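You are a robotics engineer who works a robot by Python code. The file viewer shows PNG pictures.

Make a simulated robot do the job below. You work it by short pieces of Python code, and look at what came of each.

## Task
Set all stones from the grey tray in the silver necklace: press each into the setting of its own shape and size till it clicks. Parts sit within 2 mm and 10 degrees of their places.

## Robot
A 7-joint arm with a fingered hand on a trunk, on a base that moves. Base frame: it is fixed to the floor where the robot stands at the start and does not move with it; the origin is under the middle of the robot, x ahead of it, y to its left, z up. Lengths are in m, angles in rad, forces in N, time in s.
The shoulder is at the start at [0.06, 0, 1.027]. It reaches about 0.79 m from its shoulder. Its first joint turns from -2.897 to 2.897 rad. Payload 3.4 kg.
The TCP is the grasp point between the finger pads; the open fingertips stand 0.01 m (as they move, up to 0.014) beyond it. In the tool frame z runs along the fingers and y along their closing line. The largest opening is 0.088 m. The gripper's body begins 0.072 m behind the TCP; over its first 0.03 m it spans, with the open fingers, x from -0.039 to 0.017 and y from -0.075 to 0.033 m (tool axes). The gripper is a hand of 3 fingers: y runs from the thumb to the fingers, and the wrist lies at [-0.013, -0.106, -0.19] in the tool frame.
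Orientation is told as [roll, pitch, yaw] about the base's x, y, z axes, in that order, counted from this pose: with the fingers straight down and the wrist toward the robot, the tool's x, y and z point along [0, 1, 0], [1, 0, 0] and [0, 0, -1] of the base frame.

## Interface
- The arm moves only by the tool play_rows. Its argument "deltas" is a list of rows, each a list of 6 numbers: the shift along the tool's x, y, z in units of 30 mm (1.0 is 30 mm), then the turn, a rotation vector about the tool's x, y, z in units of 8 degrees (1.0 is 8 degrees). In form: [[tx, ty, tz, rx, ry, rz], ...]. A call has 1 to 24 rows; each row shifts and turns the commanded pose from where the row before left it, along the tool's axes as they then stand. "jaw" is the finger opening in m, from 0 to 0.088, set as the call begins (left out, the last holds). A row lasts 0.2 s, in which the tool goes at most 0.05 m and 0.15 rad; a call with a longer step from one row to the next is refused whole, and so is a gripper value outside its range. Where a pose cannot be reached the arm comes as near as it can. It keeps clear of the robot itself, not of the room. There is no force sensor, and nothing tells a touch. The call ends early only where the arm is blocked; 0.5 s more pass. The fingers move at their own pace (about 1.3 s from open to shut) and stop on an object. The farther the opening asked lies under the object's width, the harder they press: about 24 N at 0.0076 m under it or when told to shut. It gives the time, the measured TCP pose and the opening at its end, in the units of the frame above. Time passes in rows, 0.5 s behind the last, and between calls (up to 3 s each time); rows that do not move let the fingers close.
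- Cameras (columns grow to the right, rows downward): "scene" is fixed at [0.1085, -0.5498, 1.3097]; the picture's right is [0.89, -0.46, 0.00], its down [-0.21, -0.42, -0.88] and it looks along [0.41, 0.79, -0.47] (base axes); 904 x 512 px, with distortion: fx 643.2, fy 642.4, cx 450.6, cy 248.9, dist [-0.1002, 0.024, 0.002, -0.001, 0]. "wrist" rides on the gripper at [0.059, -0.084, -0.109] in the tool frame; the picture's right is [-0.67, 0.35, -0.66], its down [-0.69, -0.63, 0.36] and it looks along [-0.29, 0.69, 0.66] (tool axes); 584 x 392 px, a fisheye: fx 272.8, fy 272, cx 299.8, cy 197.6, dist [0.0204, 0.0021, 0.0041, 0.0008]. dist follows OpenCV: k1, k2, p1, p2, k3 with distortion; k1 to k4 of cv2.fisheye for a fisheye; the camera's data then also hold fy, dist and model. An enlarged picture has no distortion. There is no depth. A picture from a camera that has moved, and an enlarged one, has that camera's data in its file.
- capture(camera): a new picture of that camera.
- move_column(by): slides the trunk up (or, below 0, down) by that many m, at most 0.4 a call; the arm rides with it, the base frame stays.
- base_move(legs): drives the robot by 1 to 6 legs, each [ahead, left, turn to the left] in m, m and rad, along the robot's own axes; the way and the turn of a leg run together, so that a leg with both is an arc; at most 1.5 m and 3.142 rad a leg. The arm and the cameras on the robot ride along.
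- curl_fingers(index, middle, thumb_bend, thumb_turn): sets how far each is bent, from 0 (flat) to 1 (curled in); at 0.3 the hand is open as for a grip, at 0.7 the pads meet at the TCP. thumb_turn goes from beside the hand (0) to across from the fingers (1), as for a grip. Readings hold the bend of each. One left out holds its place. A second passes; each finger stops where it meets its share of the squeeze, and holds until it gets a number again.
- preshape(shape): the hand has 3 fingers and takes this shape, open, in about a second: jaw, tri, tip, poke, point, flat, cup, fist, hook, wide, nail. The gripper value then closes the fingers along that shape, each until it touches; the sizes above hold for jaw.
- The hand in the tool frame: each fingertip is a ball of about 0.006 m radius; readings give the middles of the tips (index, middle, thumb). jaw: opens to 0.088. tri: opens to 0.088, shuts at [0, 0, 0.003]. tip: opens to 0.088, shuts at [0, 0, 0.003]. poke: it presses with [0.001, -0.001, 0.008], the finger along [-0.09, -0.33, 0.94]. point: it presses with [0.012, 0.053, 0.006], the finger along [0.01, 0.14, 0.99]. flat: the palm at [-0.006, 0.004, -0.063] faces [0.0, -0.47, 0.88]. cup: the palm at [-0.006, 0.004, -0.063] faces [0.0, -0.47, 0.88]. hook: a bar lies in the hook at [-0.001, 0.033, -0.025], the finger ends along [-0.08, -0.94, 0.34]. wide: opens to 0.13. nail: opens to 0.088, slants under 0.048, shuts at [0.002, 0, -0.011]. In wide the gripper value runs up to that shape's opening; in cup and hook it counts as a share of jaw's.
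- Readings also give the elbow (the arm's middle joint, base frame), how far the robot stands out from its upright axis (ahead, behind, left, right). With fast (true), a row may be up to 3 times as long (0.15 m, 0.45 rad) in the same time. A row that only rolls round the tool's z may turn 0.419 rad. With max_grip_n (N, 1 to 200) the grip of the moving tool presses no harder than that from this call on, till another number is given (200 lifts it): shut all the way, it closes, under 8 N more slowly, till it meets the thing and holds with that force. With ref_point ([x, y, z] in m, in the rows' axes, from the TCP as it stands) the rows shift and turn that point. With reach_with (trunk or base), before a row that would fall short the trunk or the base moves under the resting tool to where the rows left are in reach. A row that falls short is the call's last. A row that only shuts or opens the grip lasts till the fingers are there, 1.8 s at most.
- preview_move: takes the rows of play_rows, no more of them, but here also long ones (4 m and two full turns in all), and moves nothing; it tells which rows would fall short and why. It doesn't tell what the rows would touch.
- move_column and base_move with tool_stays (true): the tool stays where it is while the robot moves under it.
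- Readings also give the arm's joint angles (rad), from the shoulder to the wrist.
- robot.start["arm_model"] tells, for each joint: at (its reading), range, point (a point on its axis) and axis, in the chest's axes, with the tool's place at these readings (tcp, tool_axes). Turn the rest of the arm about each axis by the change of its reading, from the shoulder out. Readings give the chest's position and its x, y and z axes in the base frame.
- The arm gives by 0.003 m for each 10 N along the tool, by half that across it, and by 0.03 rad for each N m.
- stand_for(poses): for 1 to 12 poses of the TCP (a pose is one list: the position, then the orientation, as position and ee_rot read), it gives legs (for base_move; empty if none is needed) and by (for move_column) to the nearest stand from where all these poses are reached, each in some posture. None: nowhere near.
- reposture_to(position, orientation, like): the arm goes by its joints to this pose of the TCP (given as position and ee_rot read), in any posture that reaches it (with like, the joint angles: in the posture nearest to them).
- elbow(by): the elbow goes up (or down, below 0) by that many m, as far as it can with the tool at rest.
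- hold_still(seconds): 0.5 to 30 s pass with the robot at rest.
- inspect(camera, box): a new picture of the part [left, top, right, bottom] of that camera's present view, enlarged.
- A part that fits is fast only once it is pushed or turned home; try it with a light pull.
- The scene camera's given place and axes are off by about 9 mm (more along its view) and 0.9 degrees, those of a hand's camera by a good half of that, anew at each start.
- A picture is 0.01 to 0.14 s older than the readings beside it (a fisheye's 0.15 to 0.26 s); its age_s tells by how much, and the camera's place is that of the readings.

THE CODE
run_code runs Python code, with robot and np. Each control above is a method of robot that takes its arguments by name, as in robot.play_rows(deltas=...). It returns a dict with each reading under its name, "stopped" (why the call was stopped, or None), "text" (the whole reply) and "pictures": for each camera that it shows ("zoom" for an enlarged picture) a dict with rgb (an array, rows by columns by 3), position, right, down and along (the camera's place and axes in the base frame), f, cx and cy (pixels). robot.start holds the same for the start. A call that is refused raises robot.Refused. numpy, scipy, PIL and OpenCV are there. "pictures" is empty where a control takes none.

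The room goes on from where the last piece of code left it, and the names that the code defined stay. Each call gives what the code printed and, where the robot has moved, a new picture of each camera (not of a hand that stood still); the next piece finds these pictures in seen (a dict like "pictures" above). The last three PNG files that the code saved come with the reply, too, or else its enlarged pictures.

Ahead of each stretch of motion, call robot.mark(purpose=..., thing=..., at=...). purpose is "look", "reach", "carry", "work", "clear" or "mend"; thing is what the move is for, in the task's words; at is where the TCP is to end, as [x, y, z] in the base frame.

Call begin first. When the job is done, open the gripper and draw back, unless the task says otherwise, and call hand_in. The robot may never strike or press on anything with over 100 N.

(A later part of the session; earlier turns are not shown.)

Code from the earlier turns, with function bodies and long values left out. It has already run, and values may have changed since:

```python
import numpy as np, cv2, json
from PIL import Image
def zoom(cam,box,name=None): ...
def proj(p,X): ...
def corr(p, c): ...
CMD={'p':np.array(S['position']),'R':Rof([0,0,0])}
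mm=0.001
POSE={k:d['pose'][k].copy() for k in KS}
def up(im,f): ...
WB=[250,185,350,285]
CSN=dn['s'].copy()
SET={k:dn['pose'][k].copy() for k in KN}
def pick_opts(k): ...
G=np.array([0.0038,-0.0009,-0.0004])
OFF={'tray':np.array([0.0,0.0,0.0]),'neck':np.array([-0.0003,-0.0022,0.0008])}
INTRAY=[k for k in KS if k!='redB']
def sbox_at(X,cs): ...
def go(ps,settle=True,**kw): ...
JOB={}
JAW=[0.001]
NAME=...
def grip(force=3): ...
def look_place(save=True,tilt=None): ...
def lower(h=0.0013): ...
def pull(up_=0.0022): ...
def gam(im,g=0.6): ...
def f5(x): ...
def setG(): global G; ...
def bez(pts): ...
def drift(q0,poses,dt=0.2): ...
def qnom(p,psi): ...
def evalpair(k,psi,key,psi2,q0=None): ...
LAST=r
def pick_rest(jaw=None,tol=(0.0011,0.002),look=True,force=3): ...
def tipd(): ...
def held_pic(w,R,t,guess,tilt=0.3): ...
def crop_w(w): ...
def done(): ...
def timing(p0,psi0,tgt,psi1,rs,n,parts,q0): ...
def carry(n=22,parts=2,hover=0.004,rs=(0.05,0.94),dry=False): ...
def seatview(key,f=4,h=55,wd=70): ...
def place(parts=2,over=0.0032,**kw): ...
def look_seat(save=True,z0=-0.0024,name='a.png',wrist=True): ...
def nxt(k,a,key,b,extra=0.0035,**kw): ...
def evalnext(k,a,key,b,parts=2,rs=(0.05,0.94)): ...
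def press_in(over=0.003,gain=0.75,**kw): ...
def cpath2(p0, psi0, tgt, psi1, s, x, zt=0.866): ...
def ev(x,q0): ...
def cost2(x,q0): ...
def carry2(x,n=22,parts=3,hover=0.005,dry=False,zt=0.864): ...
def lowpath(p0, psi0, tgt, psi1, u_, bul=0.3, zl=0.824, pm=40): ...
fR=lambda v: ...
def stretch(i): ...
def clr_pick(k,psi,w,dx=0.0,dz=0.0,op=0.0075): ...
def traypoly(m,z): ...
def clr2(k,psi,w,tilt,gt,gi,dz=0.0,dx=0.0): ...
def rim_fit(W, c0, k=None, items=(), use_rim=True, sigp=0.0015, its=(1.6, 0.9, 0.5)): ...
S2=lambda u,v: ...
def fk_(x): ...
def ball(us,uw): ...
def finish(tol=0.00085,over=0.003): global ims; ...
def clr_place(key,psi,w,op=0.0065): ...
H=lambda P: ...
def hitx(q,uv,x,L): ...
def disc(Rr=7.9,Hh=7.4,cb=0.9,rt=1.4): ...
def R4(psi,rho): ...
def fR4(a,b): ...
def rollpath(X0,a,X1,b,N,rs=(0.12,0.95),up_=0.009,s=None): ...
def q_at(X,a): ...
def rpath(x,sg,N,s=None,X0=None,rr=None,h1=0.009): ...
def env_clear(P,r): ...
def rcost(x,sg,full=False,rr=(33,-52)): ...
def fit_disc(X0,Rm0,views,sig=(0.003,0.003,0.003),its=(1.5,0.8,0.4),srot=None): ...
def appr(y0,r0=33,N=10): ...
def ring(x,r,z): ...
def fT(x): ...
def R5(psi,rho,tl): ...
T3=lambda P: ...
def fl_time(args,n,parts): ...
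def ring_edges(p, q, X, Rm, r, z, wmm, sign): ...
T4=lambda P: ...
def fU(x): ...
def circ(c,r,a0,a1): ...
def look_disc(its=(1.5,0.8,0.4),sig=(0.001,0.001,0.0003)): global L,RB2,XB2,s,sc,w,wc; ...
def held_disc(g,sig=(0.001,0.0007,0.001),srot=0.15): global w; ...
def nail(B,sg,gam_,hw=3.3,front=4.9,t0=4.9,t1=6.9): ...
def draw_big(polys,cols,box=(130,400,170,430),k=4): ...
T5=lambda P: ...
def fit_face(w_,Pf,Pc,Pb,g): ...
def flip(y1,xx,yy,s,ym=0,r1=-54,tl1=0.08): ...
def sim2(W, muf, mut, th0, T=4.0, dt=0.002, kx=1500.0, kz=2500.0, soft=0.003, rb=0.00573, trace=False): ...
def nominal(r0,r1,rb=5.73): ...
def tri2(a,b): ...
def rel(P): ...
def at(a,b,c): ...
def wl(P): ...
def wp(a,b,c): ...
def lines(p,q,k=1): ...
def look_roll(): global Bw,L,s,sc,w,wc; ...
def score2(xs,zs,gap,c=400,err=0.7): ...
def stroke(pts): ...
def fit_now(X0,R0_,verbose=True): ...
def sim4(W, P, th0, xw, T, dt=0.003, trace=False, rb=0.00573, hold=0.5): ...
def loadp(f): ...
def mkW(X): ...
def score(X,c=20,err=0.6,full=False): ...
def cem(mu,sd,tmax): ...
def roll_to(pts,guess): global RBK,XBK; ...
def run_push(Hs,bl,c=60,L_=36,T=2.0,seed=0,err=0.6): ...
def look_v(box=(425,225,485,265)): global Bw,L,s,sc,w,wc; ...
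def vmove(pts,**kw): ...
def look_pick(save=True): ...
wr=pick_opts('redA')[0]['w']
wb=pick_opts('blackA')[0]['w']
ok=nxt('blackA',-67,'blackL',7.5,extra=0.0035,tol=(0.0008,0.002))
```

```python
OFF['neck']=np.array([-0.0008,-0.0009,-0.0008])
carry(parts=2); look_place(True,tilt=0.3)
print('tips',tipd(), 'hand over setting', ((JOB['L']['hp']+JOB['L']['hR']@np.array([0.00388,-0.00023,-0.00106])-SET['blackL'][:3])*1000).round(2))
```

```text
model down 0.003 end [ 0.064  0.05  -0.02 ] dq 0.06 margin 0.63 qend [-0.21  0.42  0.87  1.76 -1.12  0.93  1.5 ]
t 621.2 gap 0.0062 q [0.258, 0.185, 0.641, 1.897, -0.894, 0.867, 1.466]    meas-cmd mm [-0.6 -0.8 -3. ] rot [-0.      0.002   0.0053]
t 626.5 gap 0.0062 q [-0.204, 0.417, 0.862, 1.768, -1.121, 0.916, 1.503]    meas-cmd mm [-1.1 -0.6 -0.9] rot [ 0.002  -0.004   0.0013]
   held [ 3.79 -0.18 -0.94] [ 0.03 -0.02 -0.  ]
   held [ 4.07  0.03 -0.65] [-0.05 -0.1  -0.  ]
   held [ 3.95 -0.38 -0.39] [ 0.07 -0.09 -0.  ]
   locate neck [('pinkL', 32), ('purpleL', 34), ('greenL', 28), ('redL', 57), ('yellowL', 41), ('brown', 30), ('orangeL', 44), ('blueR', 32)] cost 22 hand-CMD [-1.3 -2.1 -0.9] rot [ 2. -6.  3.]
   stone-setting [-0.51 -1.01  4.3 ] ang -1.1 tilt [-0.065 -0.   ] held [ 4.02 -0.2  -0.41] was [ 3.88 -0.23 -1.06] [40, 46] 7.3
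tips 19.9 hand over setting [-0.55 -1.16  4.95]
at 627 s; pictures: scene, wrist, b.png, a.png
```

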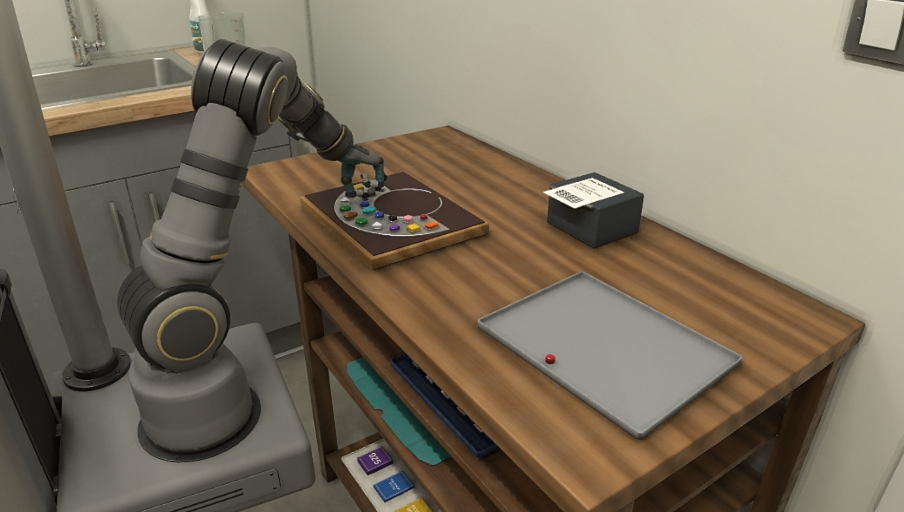

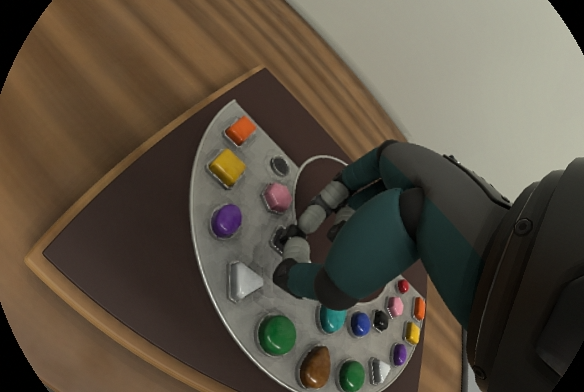

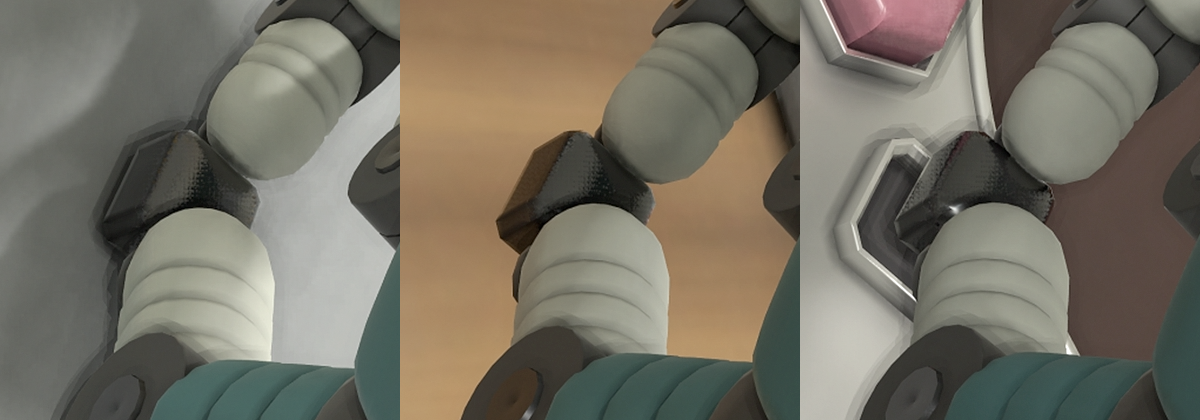

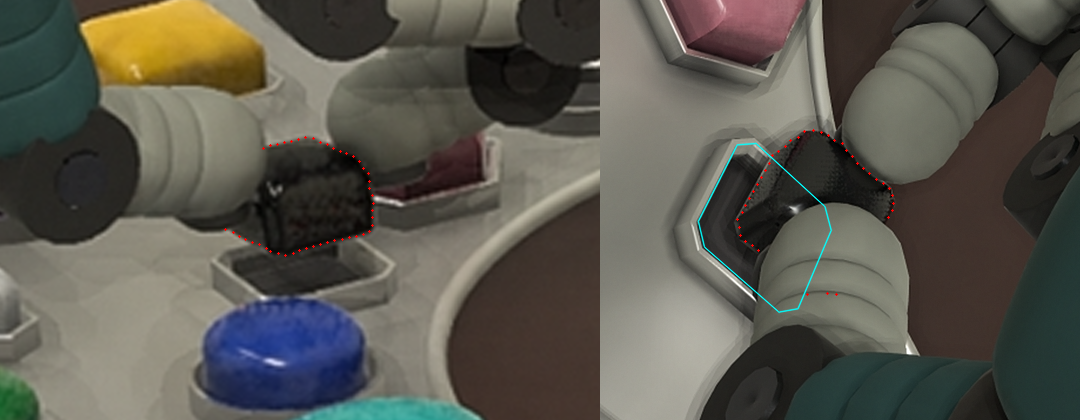

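```python
hb=JOB['held'][0].copy()
lower()
ph=JOB['L']['hp']+JOB['L']['hR']@hb-SET['blackL'][:3]; print('by hand position',(ph*1000).round(2))
if np.linalg.norm(ph-JOB['perr'])<0.0007 and np.linalg.norm(JOB['perr'][:2])<0.0007:
    ok=finish(over=0.0036); print(ok)
else:
    Image.fromarray(gam(JOB['im'],0.7)).save('a.png')
```

```text
t 628.3 gap 0.0062 q [-0.201, 0.421, 0.86, 1.772, -1.127, 0.901, 1.492]    meas-cmd mm [ 0.4 -0.2 -0.6] rot [ 0.     -0.004  -0.0027]
   locate neck [('pinkL', 32), ('purpleL', 33), ('redL', 57), ('greenL', 28), ('yellowL', 41), ('orangeL', 44), ('brown', 30), ('blueR', 32)] cost 23 hand-CMD [-0.5 -2.3 -0.6] rot [ 1. -7.  0.]
   stone-setting [ 0.79 -0.31  1.6 ] ang -0.9 tilt [-0.075  0.007] held [ 3.98 -0.23 -0.37] was [ 4.02 -0.2  -0.41] [39, 47] 6.6
by hand position [ 0.81 -0.26  1.64]
at 628 s; pictures: scene, wrist, a.png
```

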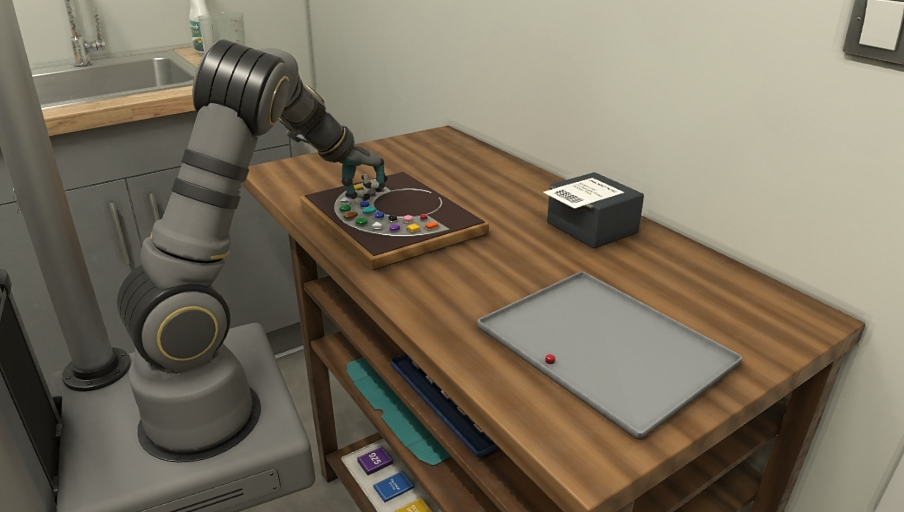

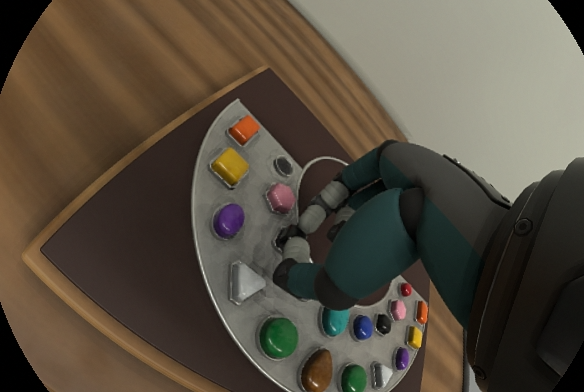

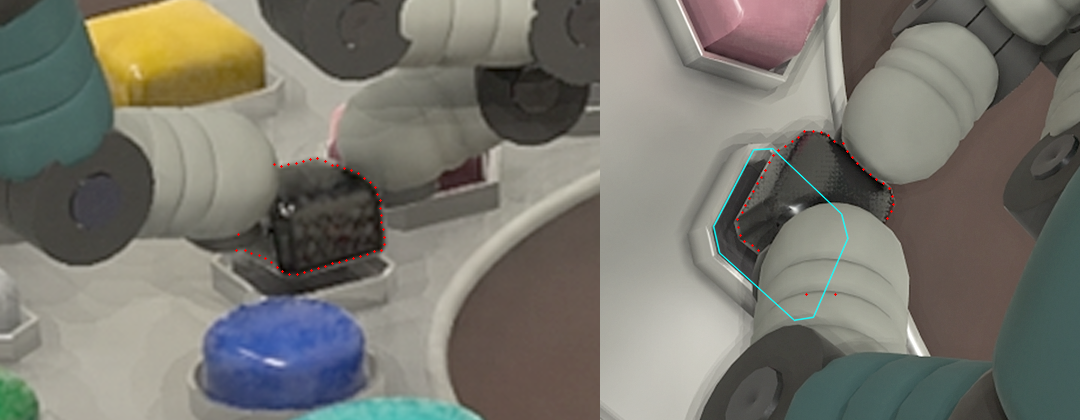

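```python
hb=JOB['held'][0].copy(); JOB['perr']=JOB['perr']*[0.7,0.8,1]; JOB['aerr']=0.0
lower(h=0.0009)
ph=JOB['L']['hp']+JOB['L']['hR']@hb-SET['blackL'][:3]; print('by hand position',(ph*1000).round(2))
if np.linalg.norm(ph-JOB['perr'])<0.0007 and np.linalg.norm(JOB['perr'][:2])<0.0007:
    JOB['aerr']=0.0 if abs(JOB['aerr'])<0.03 else JOB['aerr']
    ok=finish(over=0.0036); print(ok)
else:
    Image.fromarray(gam(JOB['im'],0.7)).save('a.png')
```

```text
t 629.6 gap 0.0062 q [-0.201, 0.421, 0.86, 1.772, -1.127, 0.901, 1.492]    meas-cmd mm [ 1.  -0.4  0.1] rot [ 0.     -0.004  -0.0027]
   locate neck [('pinkL', 32), ('purpleL', 33), ('redL', 58), ('greenL', 29), ('yellowL', 41), ('brown', 30), ('orangeL', 44), ('blueR', 32)] cost 24 hand-CMD [ 0.  -2.5  0.1] rot [ 1. -7.  0.]
   stone-setting [ 0.75 -0.23  1.64] ang -0.8 tilt [-0.071  0.   ] held [ 4.   -0.22 -0.41] was [ 3.98 -0.23 -0.37] [40, 46] 7.1
by hand position [ 0.74 -0.26  1.59]
at 630 s; pictures: scene, wrist, a.png
```

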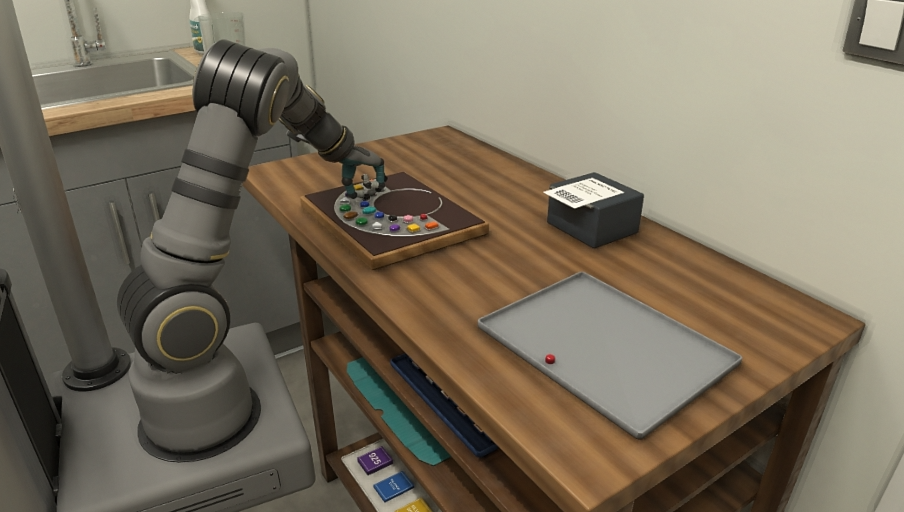

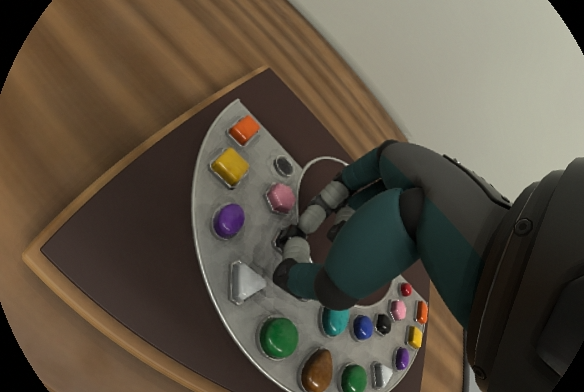

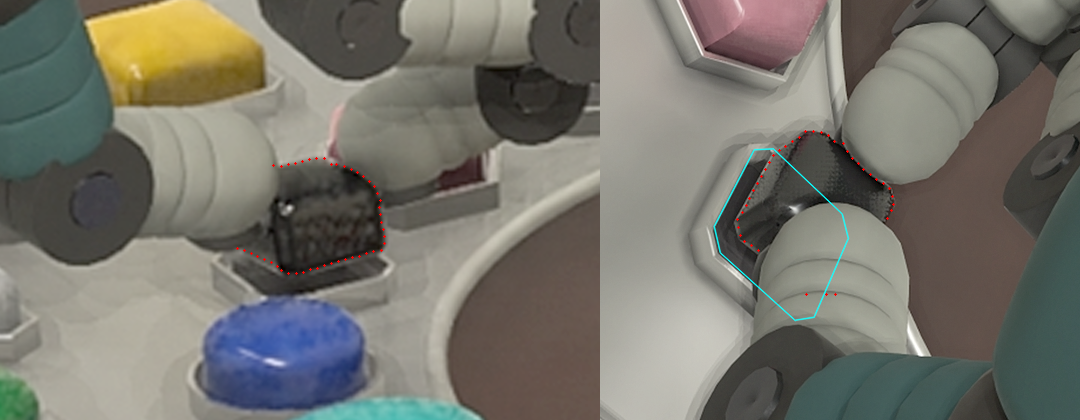

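```python
JOB['perr']=np.array([0.00022,-0.00005,0.0010]); JOB['aerr']=0.0
ims=[JOB['im']]; d0=tipd()
x=press_in(over=0.0036,gain=0.75); ims.append(JOB['im'])
ph=JOB['L']['hp']+JOB['L']['hR']@hb-SET['blackL'][:3]; print('by hand position',(ph*1000).round(2),'x',x, 'tips',tipd())
Image.fromarray(gam(np.vstack(ims),0.7)).save('a.png')
```

```text
t 631.5 gap 0.007 q [-0.211, 0.431, 0.852, 1.777, -1.143, 0.895, 1.511]    meas-cmd mm [ 1.9 -1.2  1.6] rot [ 0.001  -0.006  -0.0017]
   locate neck [('pinkL', 32), ('purpleL', 34), ('redL', 58), ('greenL', 27), ('yellowL', 41), ('brown', 29), ('orangeL', 44), ('blueR', 32)] cost 22 hand-CMD [-0.4 -1.9  2. ] rot [ 3. -7. -1.]
   seat [-0.23  0.09 -2.25] ang 0.6 tilt [-0.    -0.011] [23, 23] 3.2 z only [(np.float64(-2.18), 22), (np.float64(-2.53), 22)] hand over rim [ 0.9 -3.6 -3.9]
by hand position [ 0.21  0.34 -3.5 ] x [-0.0002  0.0001  0.      0.0106 -0.0001 -0.0112] tips 21.3
at 632 s; pictures: scene, wrist, a.png
```

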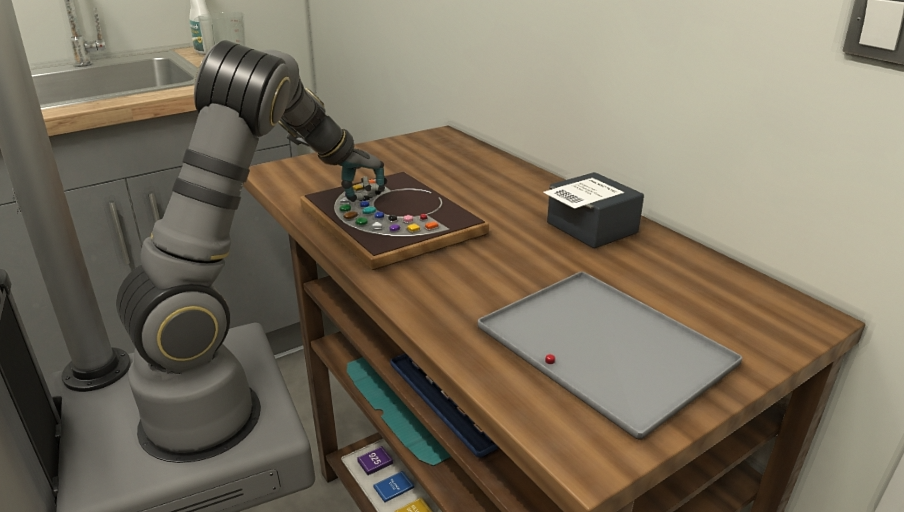

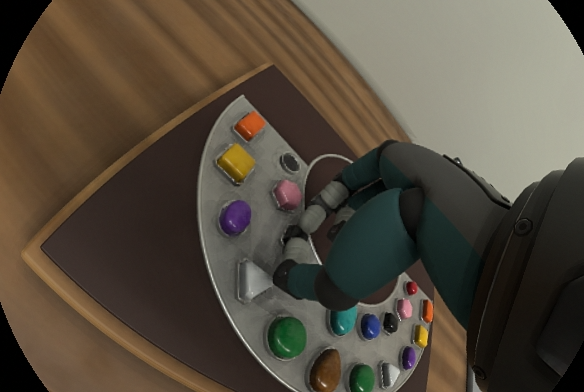

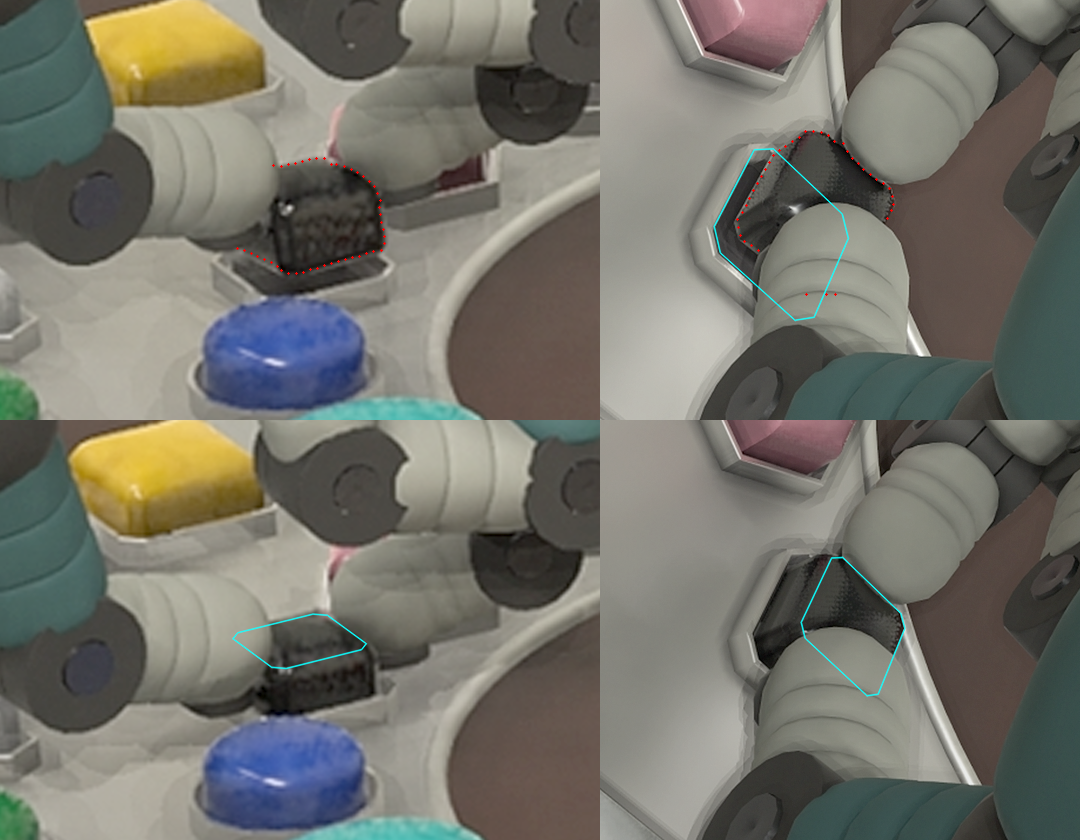

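```python
x=pull(0.0035); ims.append(JOB['im']); print('tips',d0,'->',tipd(),x)
Image.fromarray(gam(np.vstack(ims[1:]),0.7)).save('a.png')
```

```text
t 633.4 gap 0.0 q [-0.206, 0.422, 0.857, 1.77, -1.126, 0.901, 1.492]    meas-cmd mm [ 0.8 -0.6 -1.8] rot [ 0.001  -0.005  -0.0007]
   locate neck [('pinkL', 32), ('purpleL', 33), ('redL', 57), ('greenL', 30), ('yellowL', 41), ('brown', 30), ('orangeL', 44), ('blueR', 32)] cost 22 hand-CMD [ 0.1 -1.9  0.5] rot [ 2. -7. -0.]
   seat [ 0.27 -0.04 -3.13] ang -1.0 tilt [-0.048 -0.021] [30, 8] 4.3 z only [(np.float64(-3.29), 29), (np.float64(-2.48), 9)] hand over rim [ 1.4 -3.5  1.7]
tips 19.9 -> 9.1 [ 0.0003 -0.     -0.0007 -0.017  -0.0484 -0.0209]
at 633 s; pictures: scene, wrist, a.png
```

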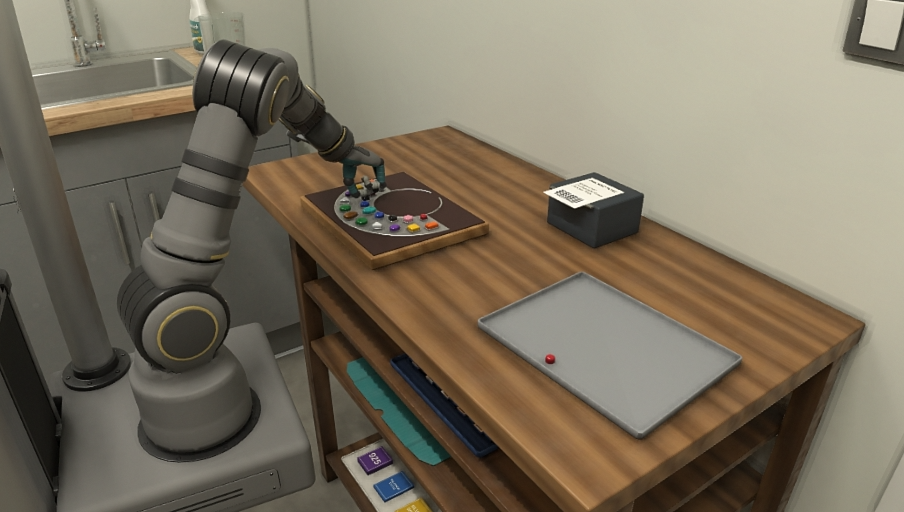

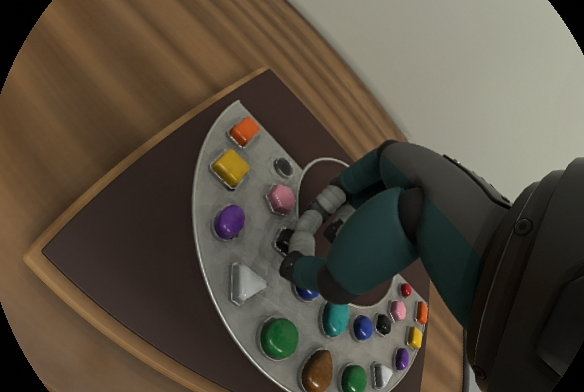

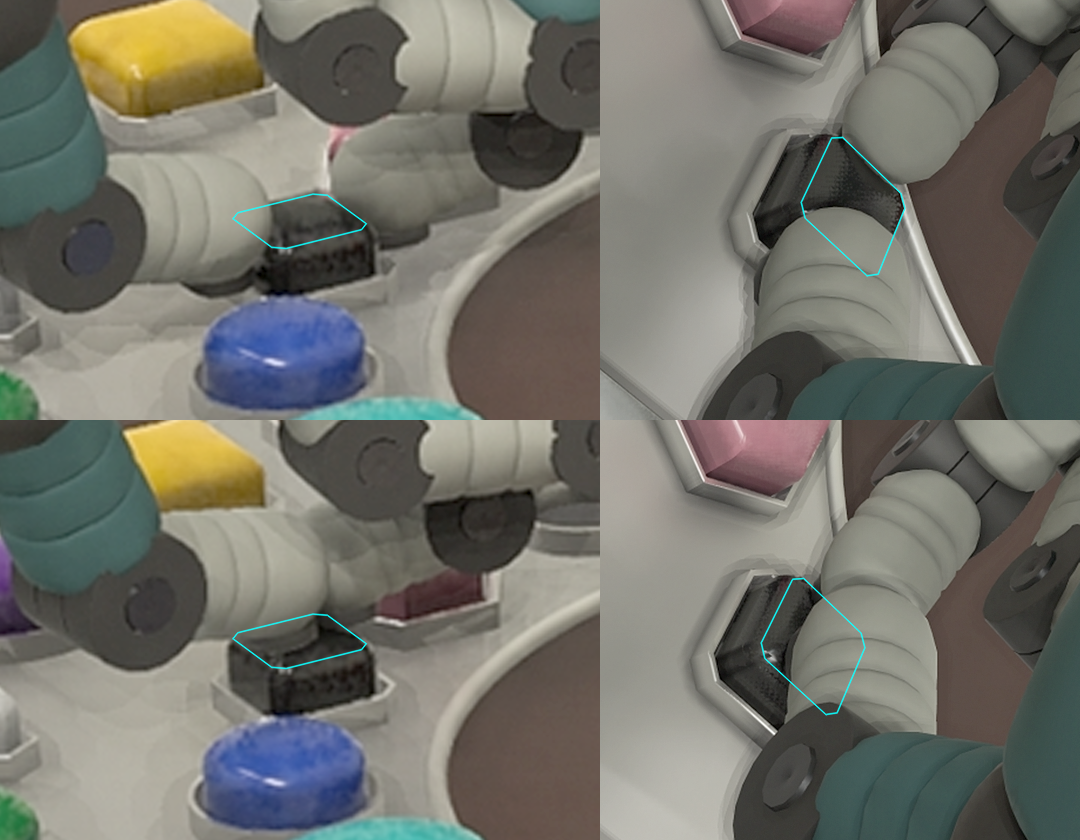

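```python
evalnext('redA',-75,'redL',-16)
GX=3.0; GZ=-1.2; TILT=-0.03; OFF['tray']=np.array([0.0007,0.0008,-0.0028])
ok=nxt('redA',-75,'redL',-16,extra=0.0035,tol=(0.0007,0.002)); print(ok)
```

```text
redA       -75 redL      -16.0 down 0.002 end [ 0.083  0.057 -0.029] margin 0.55 q0 [ 0.5  0.3  0.4  2.  -1.   0.9  1.8] q1 [-0.5  0.8  0.8  1.3 -1.2  1.3  1.7]
redA -> redL psi [-75. -16.] w 11.9 wall 9.8 tray nbrs []
   rows 18 max dq 0.09 margin 0.45 every row is in reach

t 637.9 gap 0.0146 q [0.56, 0.239, 0.433, 1.941, -0.948, 0.923, 1.735]    meas-cmd mm [ 0.8 -0.1 -0.8] rot [0.002 0.004 0.003]
   no landmarks
   locate tray [] cost 0 hand-CMD [ 0.7  0.8 -2.8] rot [-0. -0.  0.]
   rim fit: rims [7, 7, 7] stones [40] cost 1.3 rim bias -0.19 hand-CMD [ 0.4  2.5 -2.2]
   stone-map [-0.08 -0.08 -0.12] 0.0 [40, 60] 2.1
   to go [ 0.2  -1.8  -9.24] dpsi 0.0
   after blackL z -2.16 34 2.2
t 639.4 gap 0.0146 q [0.557, 0.257, 0.422, 1.955, -0.974, 0.902, 1.761]    meas-cmd mm [ 0.1 -0.5 -0.9] rot [0.002 0.004 0.003]
   no landmarks
   locate tray [] cost 0 hand-CMD [ 0.4  2.5 -2.2] rot [0. 0. 0.]
   rim fit: rims [7, 7, 7] stones [39] cost 0.7 rim bias -0.14 hand-CMD [-0.4  2.1 -2.4]
   stone-map [-0.06 -0.14 -0.16] 0.0 [39, 21] 1.4
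   to go [0.84 0.4  0.14] dpsi 0.0
   in tool axes [ 0.91 -0.16 -0.14]
   small correction
t 640.5 gap 0.0146 q [0.555, 0.26, 0.422, 1.951, -0.974, 0.902, 1.761]    meas-cmd mm [ 1.5 -0.8 -1.2] rot [0.002 0.004 0.003]
   no landmarks
   locate tray [] cost 0 hand-CMD [-0.4  2.1 -2.4] rot [-0. -0. -0.]
   rim fit: rims [7, 7, 7] stones [38] cost 0.7 rim bias -0.14 hand-CMD [-0.4  1.5 -2.7]
   stone-map [-0.06 -0.12 -0.14] 0.0 [38, 22] 1.6
   to go [0.16 0.62 0.34] dpsi 0.0
   in tool axes [ 0.32 -0.55 -0.35]
t 642.4 gap 0.007 q [0.555, 0.26, 0.422, 1.95, -0.974, 0.904, 1.761]    meas-cmd mm [ 0.6 -1.2 -1.4] rot [0.002 0.004 0.003]
   before [ 3.32 -1.47 -1.55] 74.5 gripped [ 4.95 -0.07 -1.49] 74.5 29 1.8
   tips 19.3
True
at 642 s; pictures: scene, wrist, b.png, a.png
```

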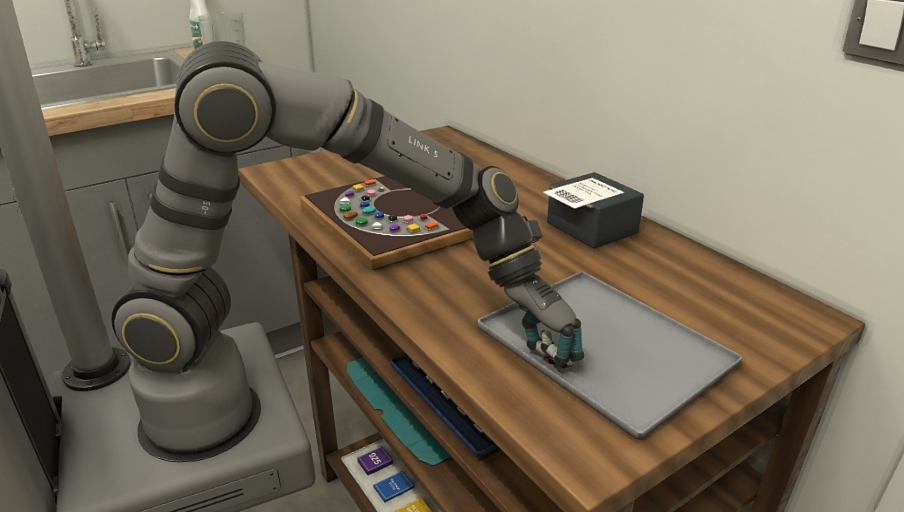

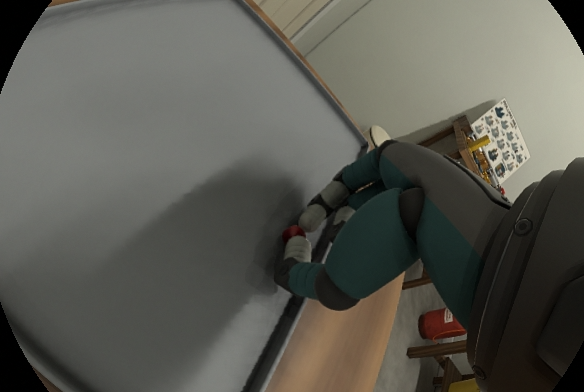

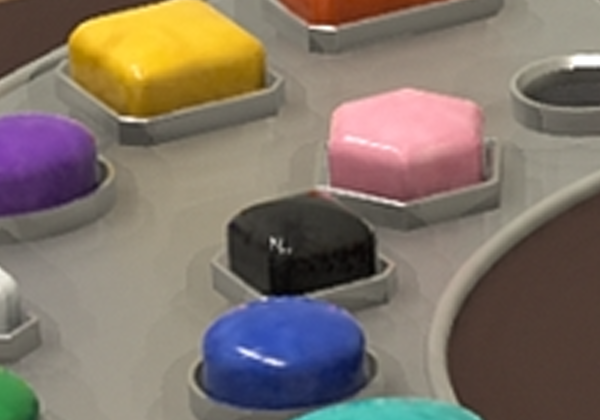

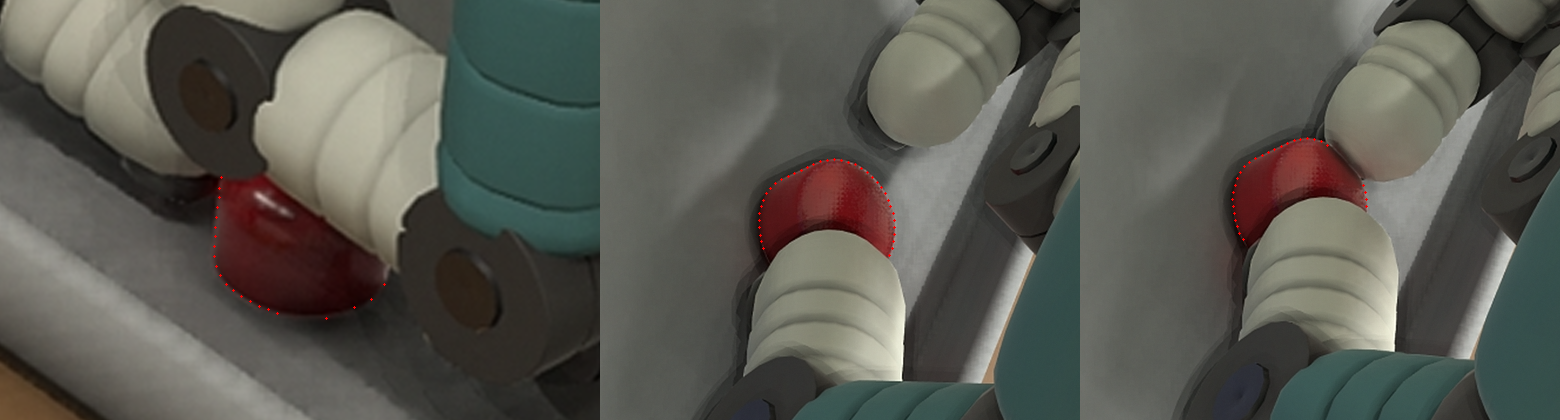

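```python
print([k for k in LAST.keys()])
for k in LAST:
    if 'tip' in k: print(k,LAST[k])
w=zoom('wrist',WB); s=zoom('scene',sbox_at(POSE['redA'][:3],CSN))
print(held_pic(w,CMD['R'],'red',JOB['held']))
sc=corr(s,CSN); u,v=(proj(sc,POSE['redA'][:3])[0]*4).astype(int)
im=np.pad(up(s['rgb'],4),((600,600),(600,600),(0,0)))[v+600-400:v+600+230,u+600-400:u+600+400]
Image.fromarray(gam(im,0.7)).save('a.png')
Image.fromarray(gam(up(crop_w(w),2),0.7)).save('b.png')
```

```text
['stopped', 'text', 'time_s', 'position', 'ee_rot', 'finger_gap', 'shape', 'bend', 'fingertips', 'joint angles', 'elbow', "joints allow a turn about the tool's z of", 'trunk travel left (down, up)', 'robot x, y, heading', 'stands out', 'chest position', 'chest axes', 'pictures']
fingertips [[0.0032, 0.0086, -0.0094], [-0.0073, -0.0032, -0.0439], [0.0021, -0.0106, -0.0114]]
(array([ 4.96, -0.08, -1.34]), array([0.03, 0.02, 0.  ]))
at 642 s; pictures: a.png, b.png
```

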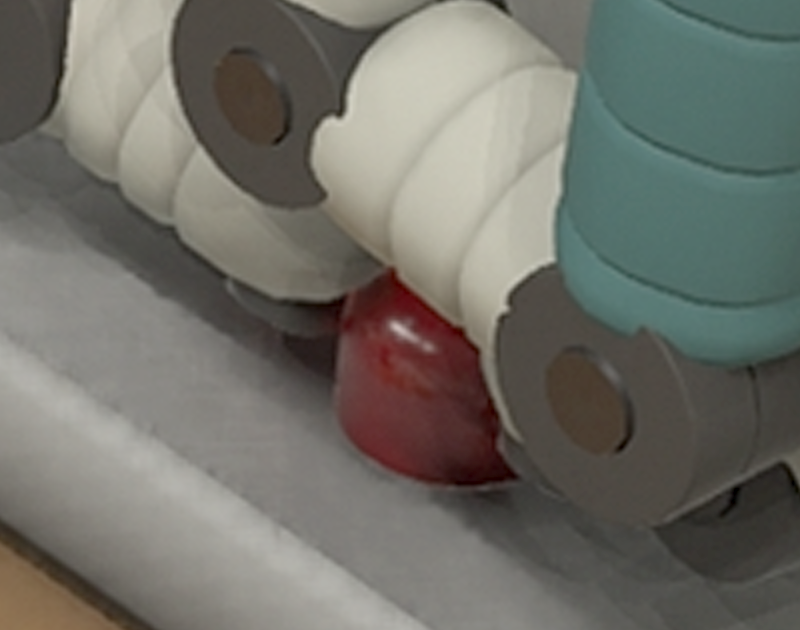

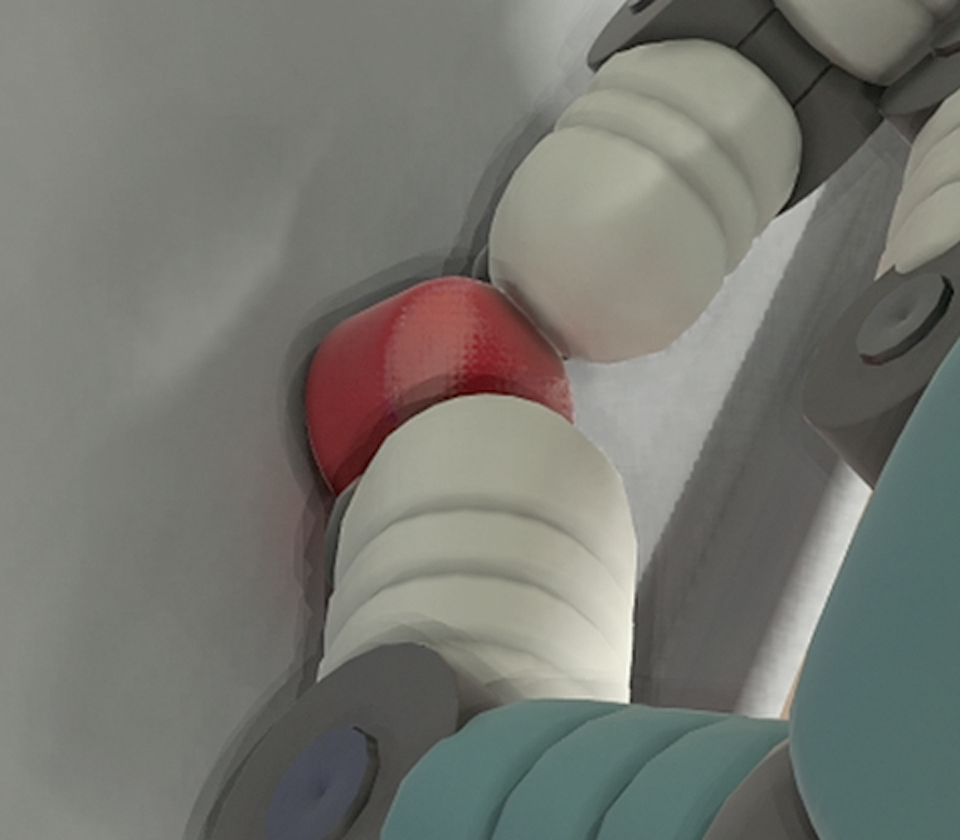

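```python
L=JOB['L']; h=JOB['held'][0]
POSE['redA']=np.r_[L['hp']+L['hR']@h,0.0]; POSE['redA'][2]=JOB['pose'][2]
GX=2.7; GZ=-1.3; setG(); G[1]=-0.6*mm
d=L['hR']@((h-G)*[1,1,0]); tgt=CMD['p']+d
print('shift',(d*1000).round(2),clr_pick('redA',JOB['psi'],JOB['w']))
robot.mark(purpose='mend',thing=NAME['red'],at=tgt.tolist())
JAW[0]=0.0146
go([(CMD['p'].copy(),CMD['R']),(CMD['p']+d*0.5,CMD['R']),(tgt,CMD['R'])],jaw=0.0146)
look_pick(True); e=JOB['err']@JOB['L']['hR']; print('stone in hand',((G+e)*1000).round(2),'tips',LAST['fingertips'])
```

```text
shift [2.31 0.08 0.01] (np.float64(8.8), 99.0)
t 644.5 gap 0.0155 q [0.55, 0.269, 0.421, 1.943, -0.977, 0.908, 1.765]    meas-cmd mm [ 1.1  0.1 -2. ] rot [0.002 0.004 0.003]
   no landmarks
   locate tray [] cost 0 hand-CMD [-0.4  2.1 -2.4] rot [ 0.  0. -0.]
   rim fit: rims [7, 7, 7] stones [40] cost 0.7 rim bias -0.17 hand-CMD [-0.7  2.3 -3.3]
   stone-map [ 0.02 -0.05 -0.02] 0.0 [40, 22] 3.0
   to go [ 0.32 -0.86  0.87] dpsi 0.0
stone in hand [ 2.78  0.34 -2.14] tips [[0.0024, 0.0141, -0.0091], [-0.0068, -0.0032, -0.0405], [0.0023, -0.0141, -0.0124]]
at 645 s; pictures: scene, wrist, a.png
```

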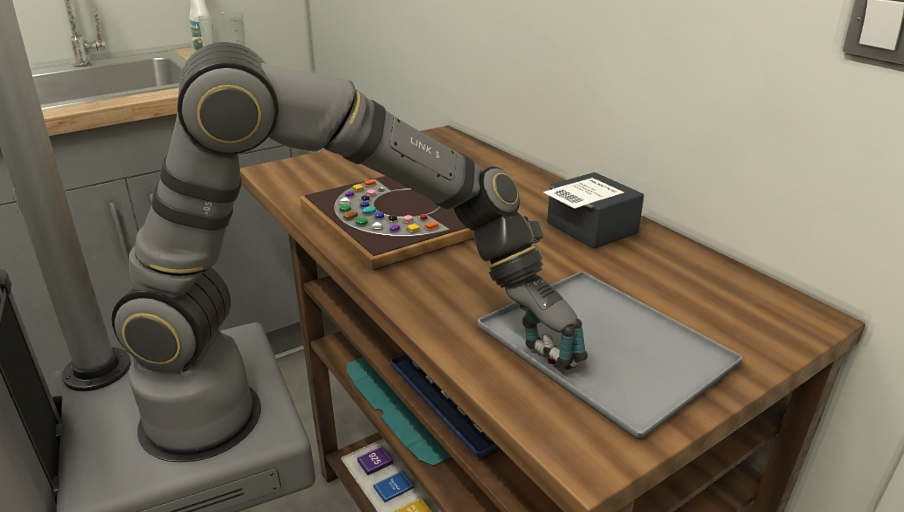

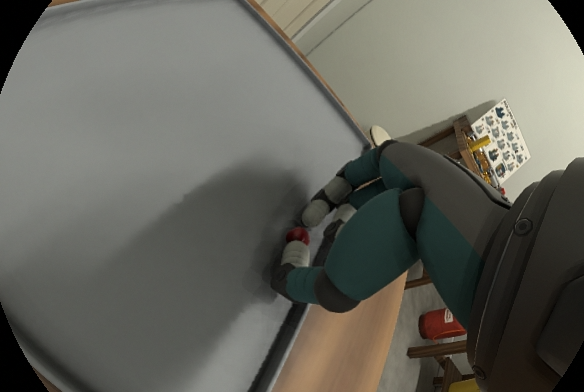

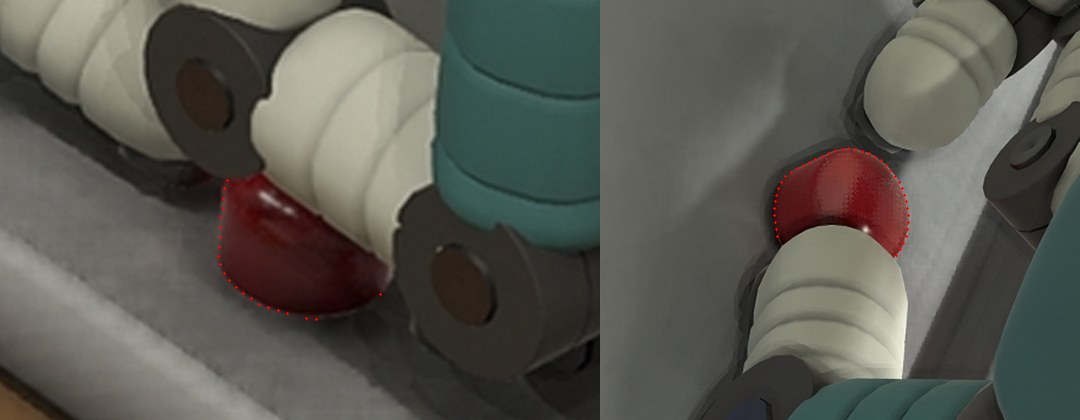

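```python
grip(3); print('gap',JOB['gap'],'tips',tipd(),LAST['fingertips'])
Image.fromarray(gam(np.hstack([JOB['im'],JOB['im2']]),0.8)).save('a.png')
```

```text
t 645.6 gap 0.0058 q [0.552, 0.267, 0.422, 1.941, -0.976, 0.908, 1.763]    meas-cmd mm [ 1.1 -0.7 -1.1] rot [0.002 0.004 0.003]
   before [ 2.78  0.34 -2.14] 75.0 gripped [ 2.48 -0.5  -2.14] 75.0 30 1.1
gap 0.0058 tips 20.8 [[0.0025, 0.0085, -0.0106], [-0.0072, -0.0028, -0.0427], [0.0021, -0.0123, -0.0112]]
at 646 s; pictures: scene, wrist, a.png
```

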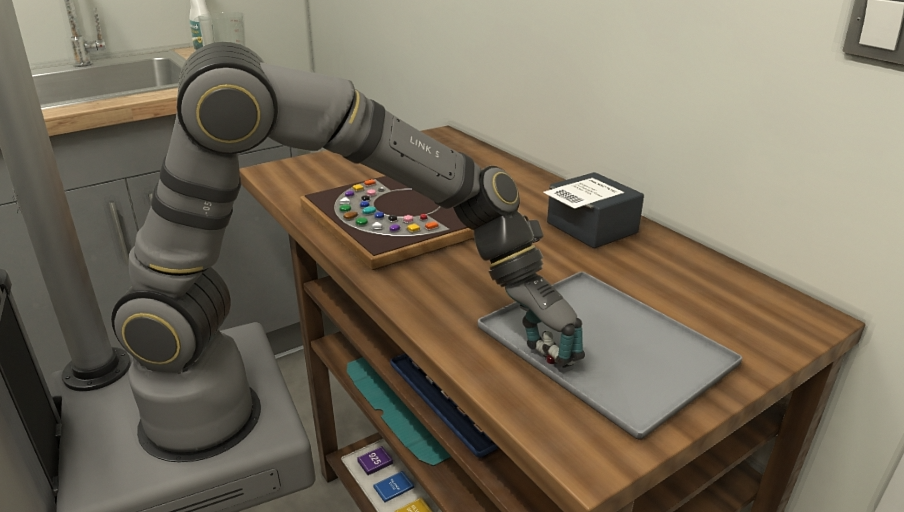

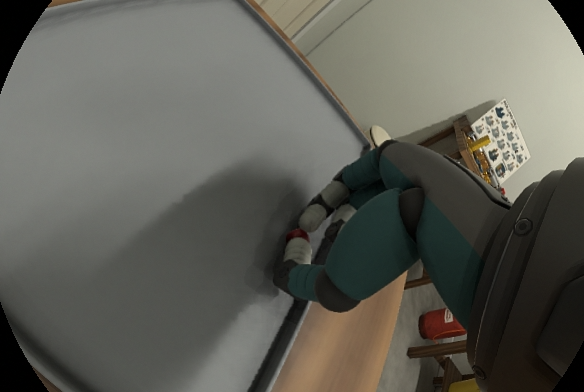

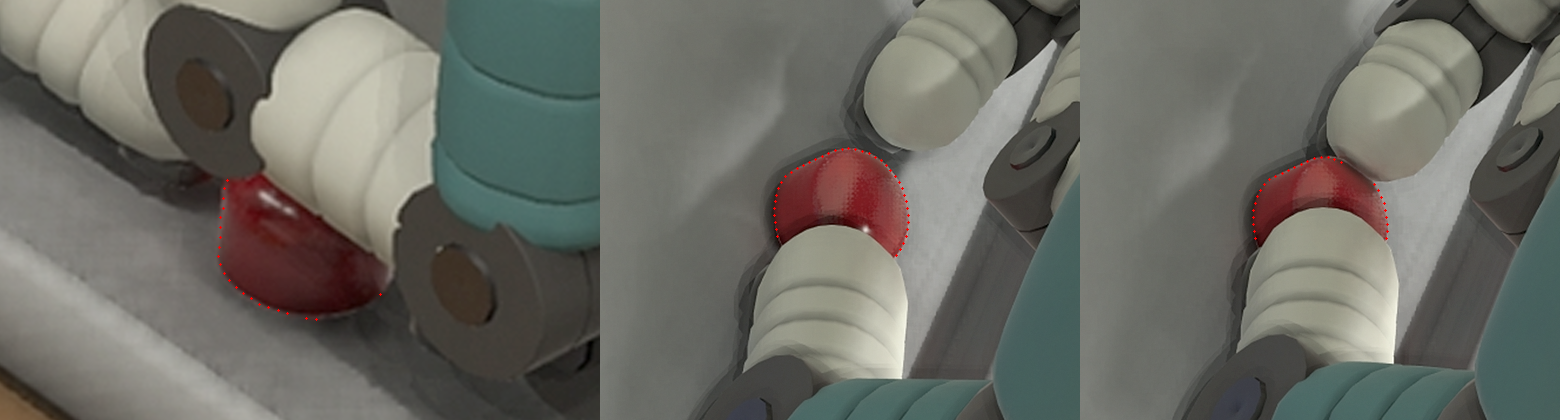

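```python
OFF['neck']=np.array([-0.0008,-0.002,-0.0009])
carry(parts=2); look_place(True,tilt=0.3); print('tips',tipd())
if np.linalg.norm(JOB['perr'][:2])<0.003 and 0.002<JOB['perr'][2]<0.007:
    lower(h=0.0012); Image.fromarray(gam(JOB['im'],0.8)).save('a.png')
```

```text
model down 0.002 end [ 0.084  0.057 -0.032] dq 0.06 margin 0.55 qend [-0.45  0.77  0.81  1.28 -1.24  1.35  1.7 ]
t 651.1 gap 0.0054 q [0.176, 0.143, 0.695, 1.944, -0.869, 1.084, 1.749]    meas-cmd mm [ 0.7  0.  -0.8] rot [-0.001   0.002  -0.0035]
t 655.9 gap 0.0054 q [-0.457, 0.752, 0.794, 1.283, -1.227, 1.34, 1.695]    meas-cmd mm [-0.9 -1.5  0.5] rot [ 0.     -0.004   0.0013]
   held [ 2.5  -0.48 -2.11] [0.   0.01 0.  ]
   held [ 2.62 -0.64 -0.93] [-0.05 -0.04 -0.  ]
   held [ 2.68 -0.77 -0.69] [ 0.01 -0.04 -0.  ]
   locate neck [('orangeL', 32), ('yellowL', 30), ('blackL', 31), ('purpleL', 31), ('blueL', 32), ('teal', 32), ('blueR', 32), ('blackR', 32)] cost 10 hand-CMD [-1.3 -1.2  0.1] rot [-1.  1.  2.]
   stone-setting [-0.67  1.12  5.7 ] ang 0.0 tilt [-0.02   0.012] held [ 2.74 -0.71 -0.67] was [ 2.48 -0.5  -2.14] [28, 55] 7.1
tips 20.2
t 657.7 gap 0.0054 q [-0.454, 0.757, 0.789, 1.29, -1.23, 1.332, 1.702]    meas-cmd mm [-0.1 -0.5 -0.4] rot [ 0.     -0.004   0.0013]
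   locate neck [('orangeL', 32), ('yellowL', 30), ('blackL', 32), ('purpleL', 30), ('blueL', 32), ('teal', 32), ('blueR', 32), ('blackR', 32)] cost 9 hand-CMD [-0.7 -1.1  0.1] rot [-2.  0.  2.]
   stone-setting [0.63 0.   1.08] ang 0.0 tilt [-0.026  0.007] held [ 2.71 -0.66 -0.62] was [ 2.74 -0.71 -0.67] [27, 56] 5.8
at 658 s; pictures: scene, wrist, b.png, a.png
```

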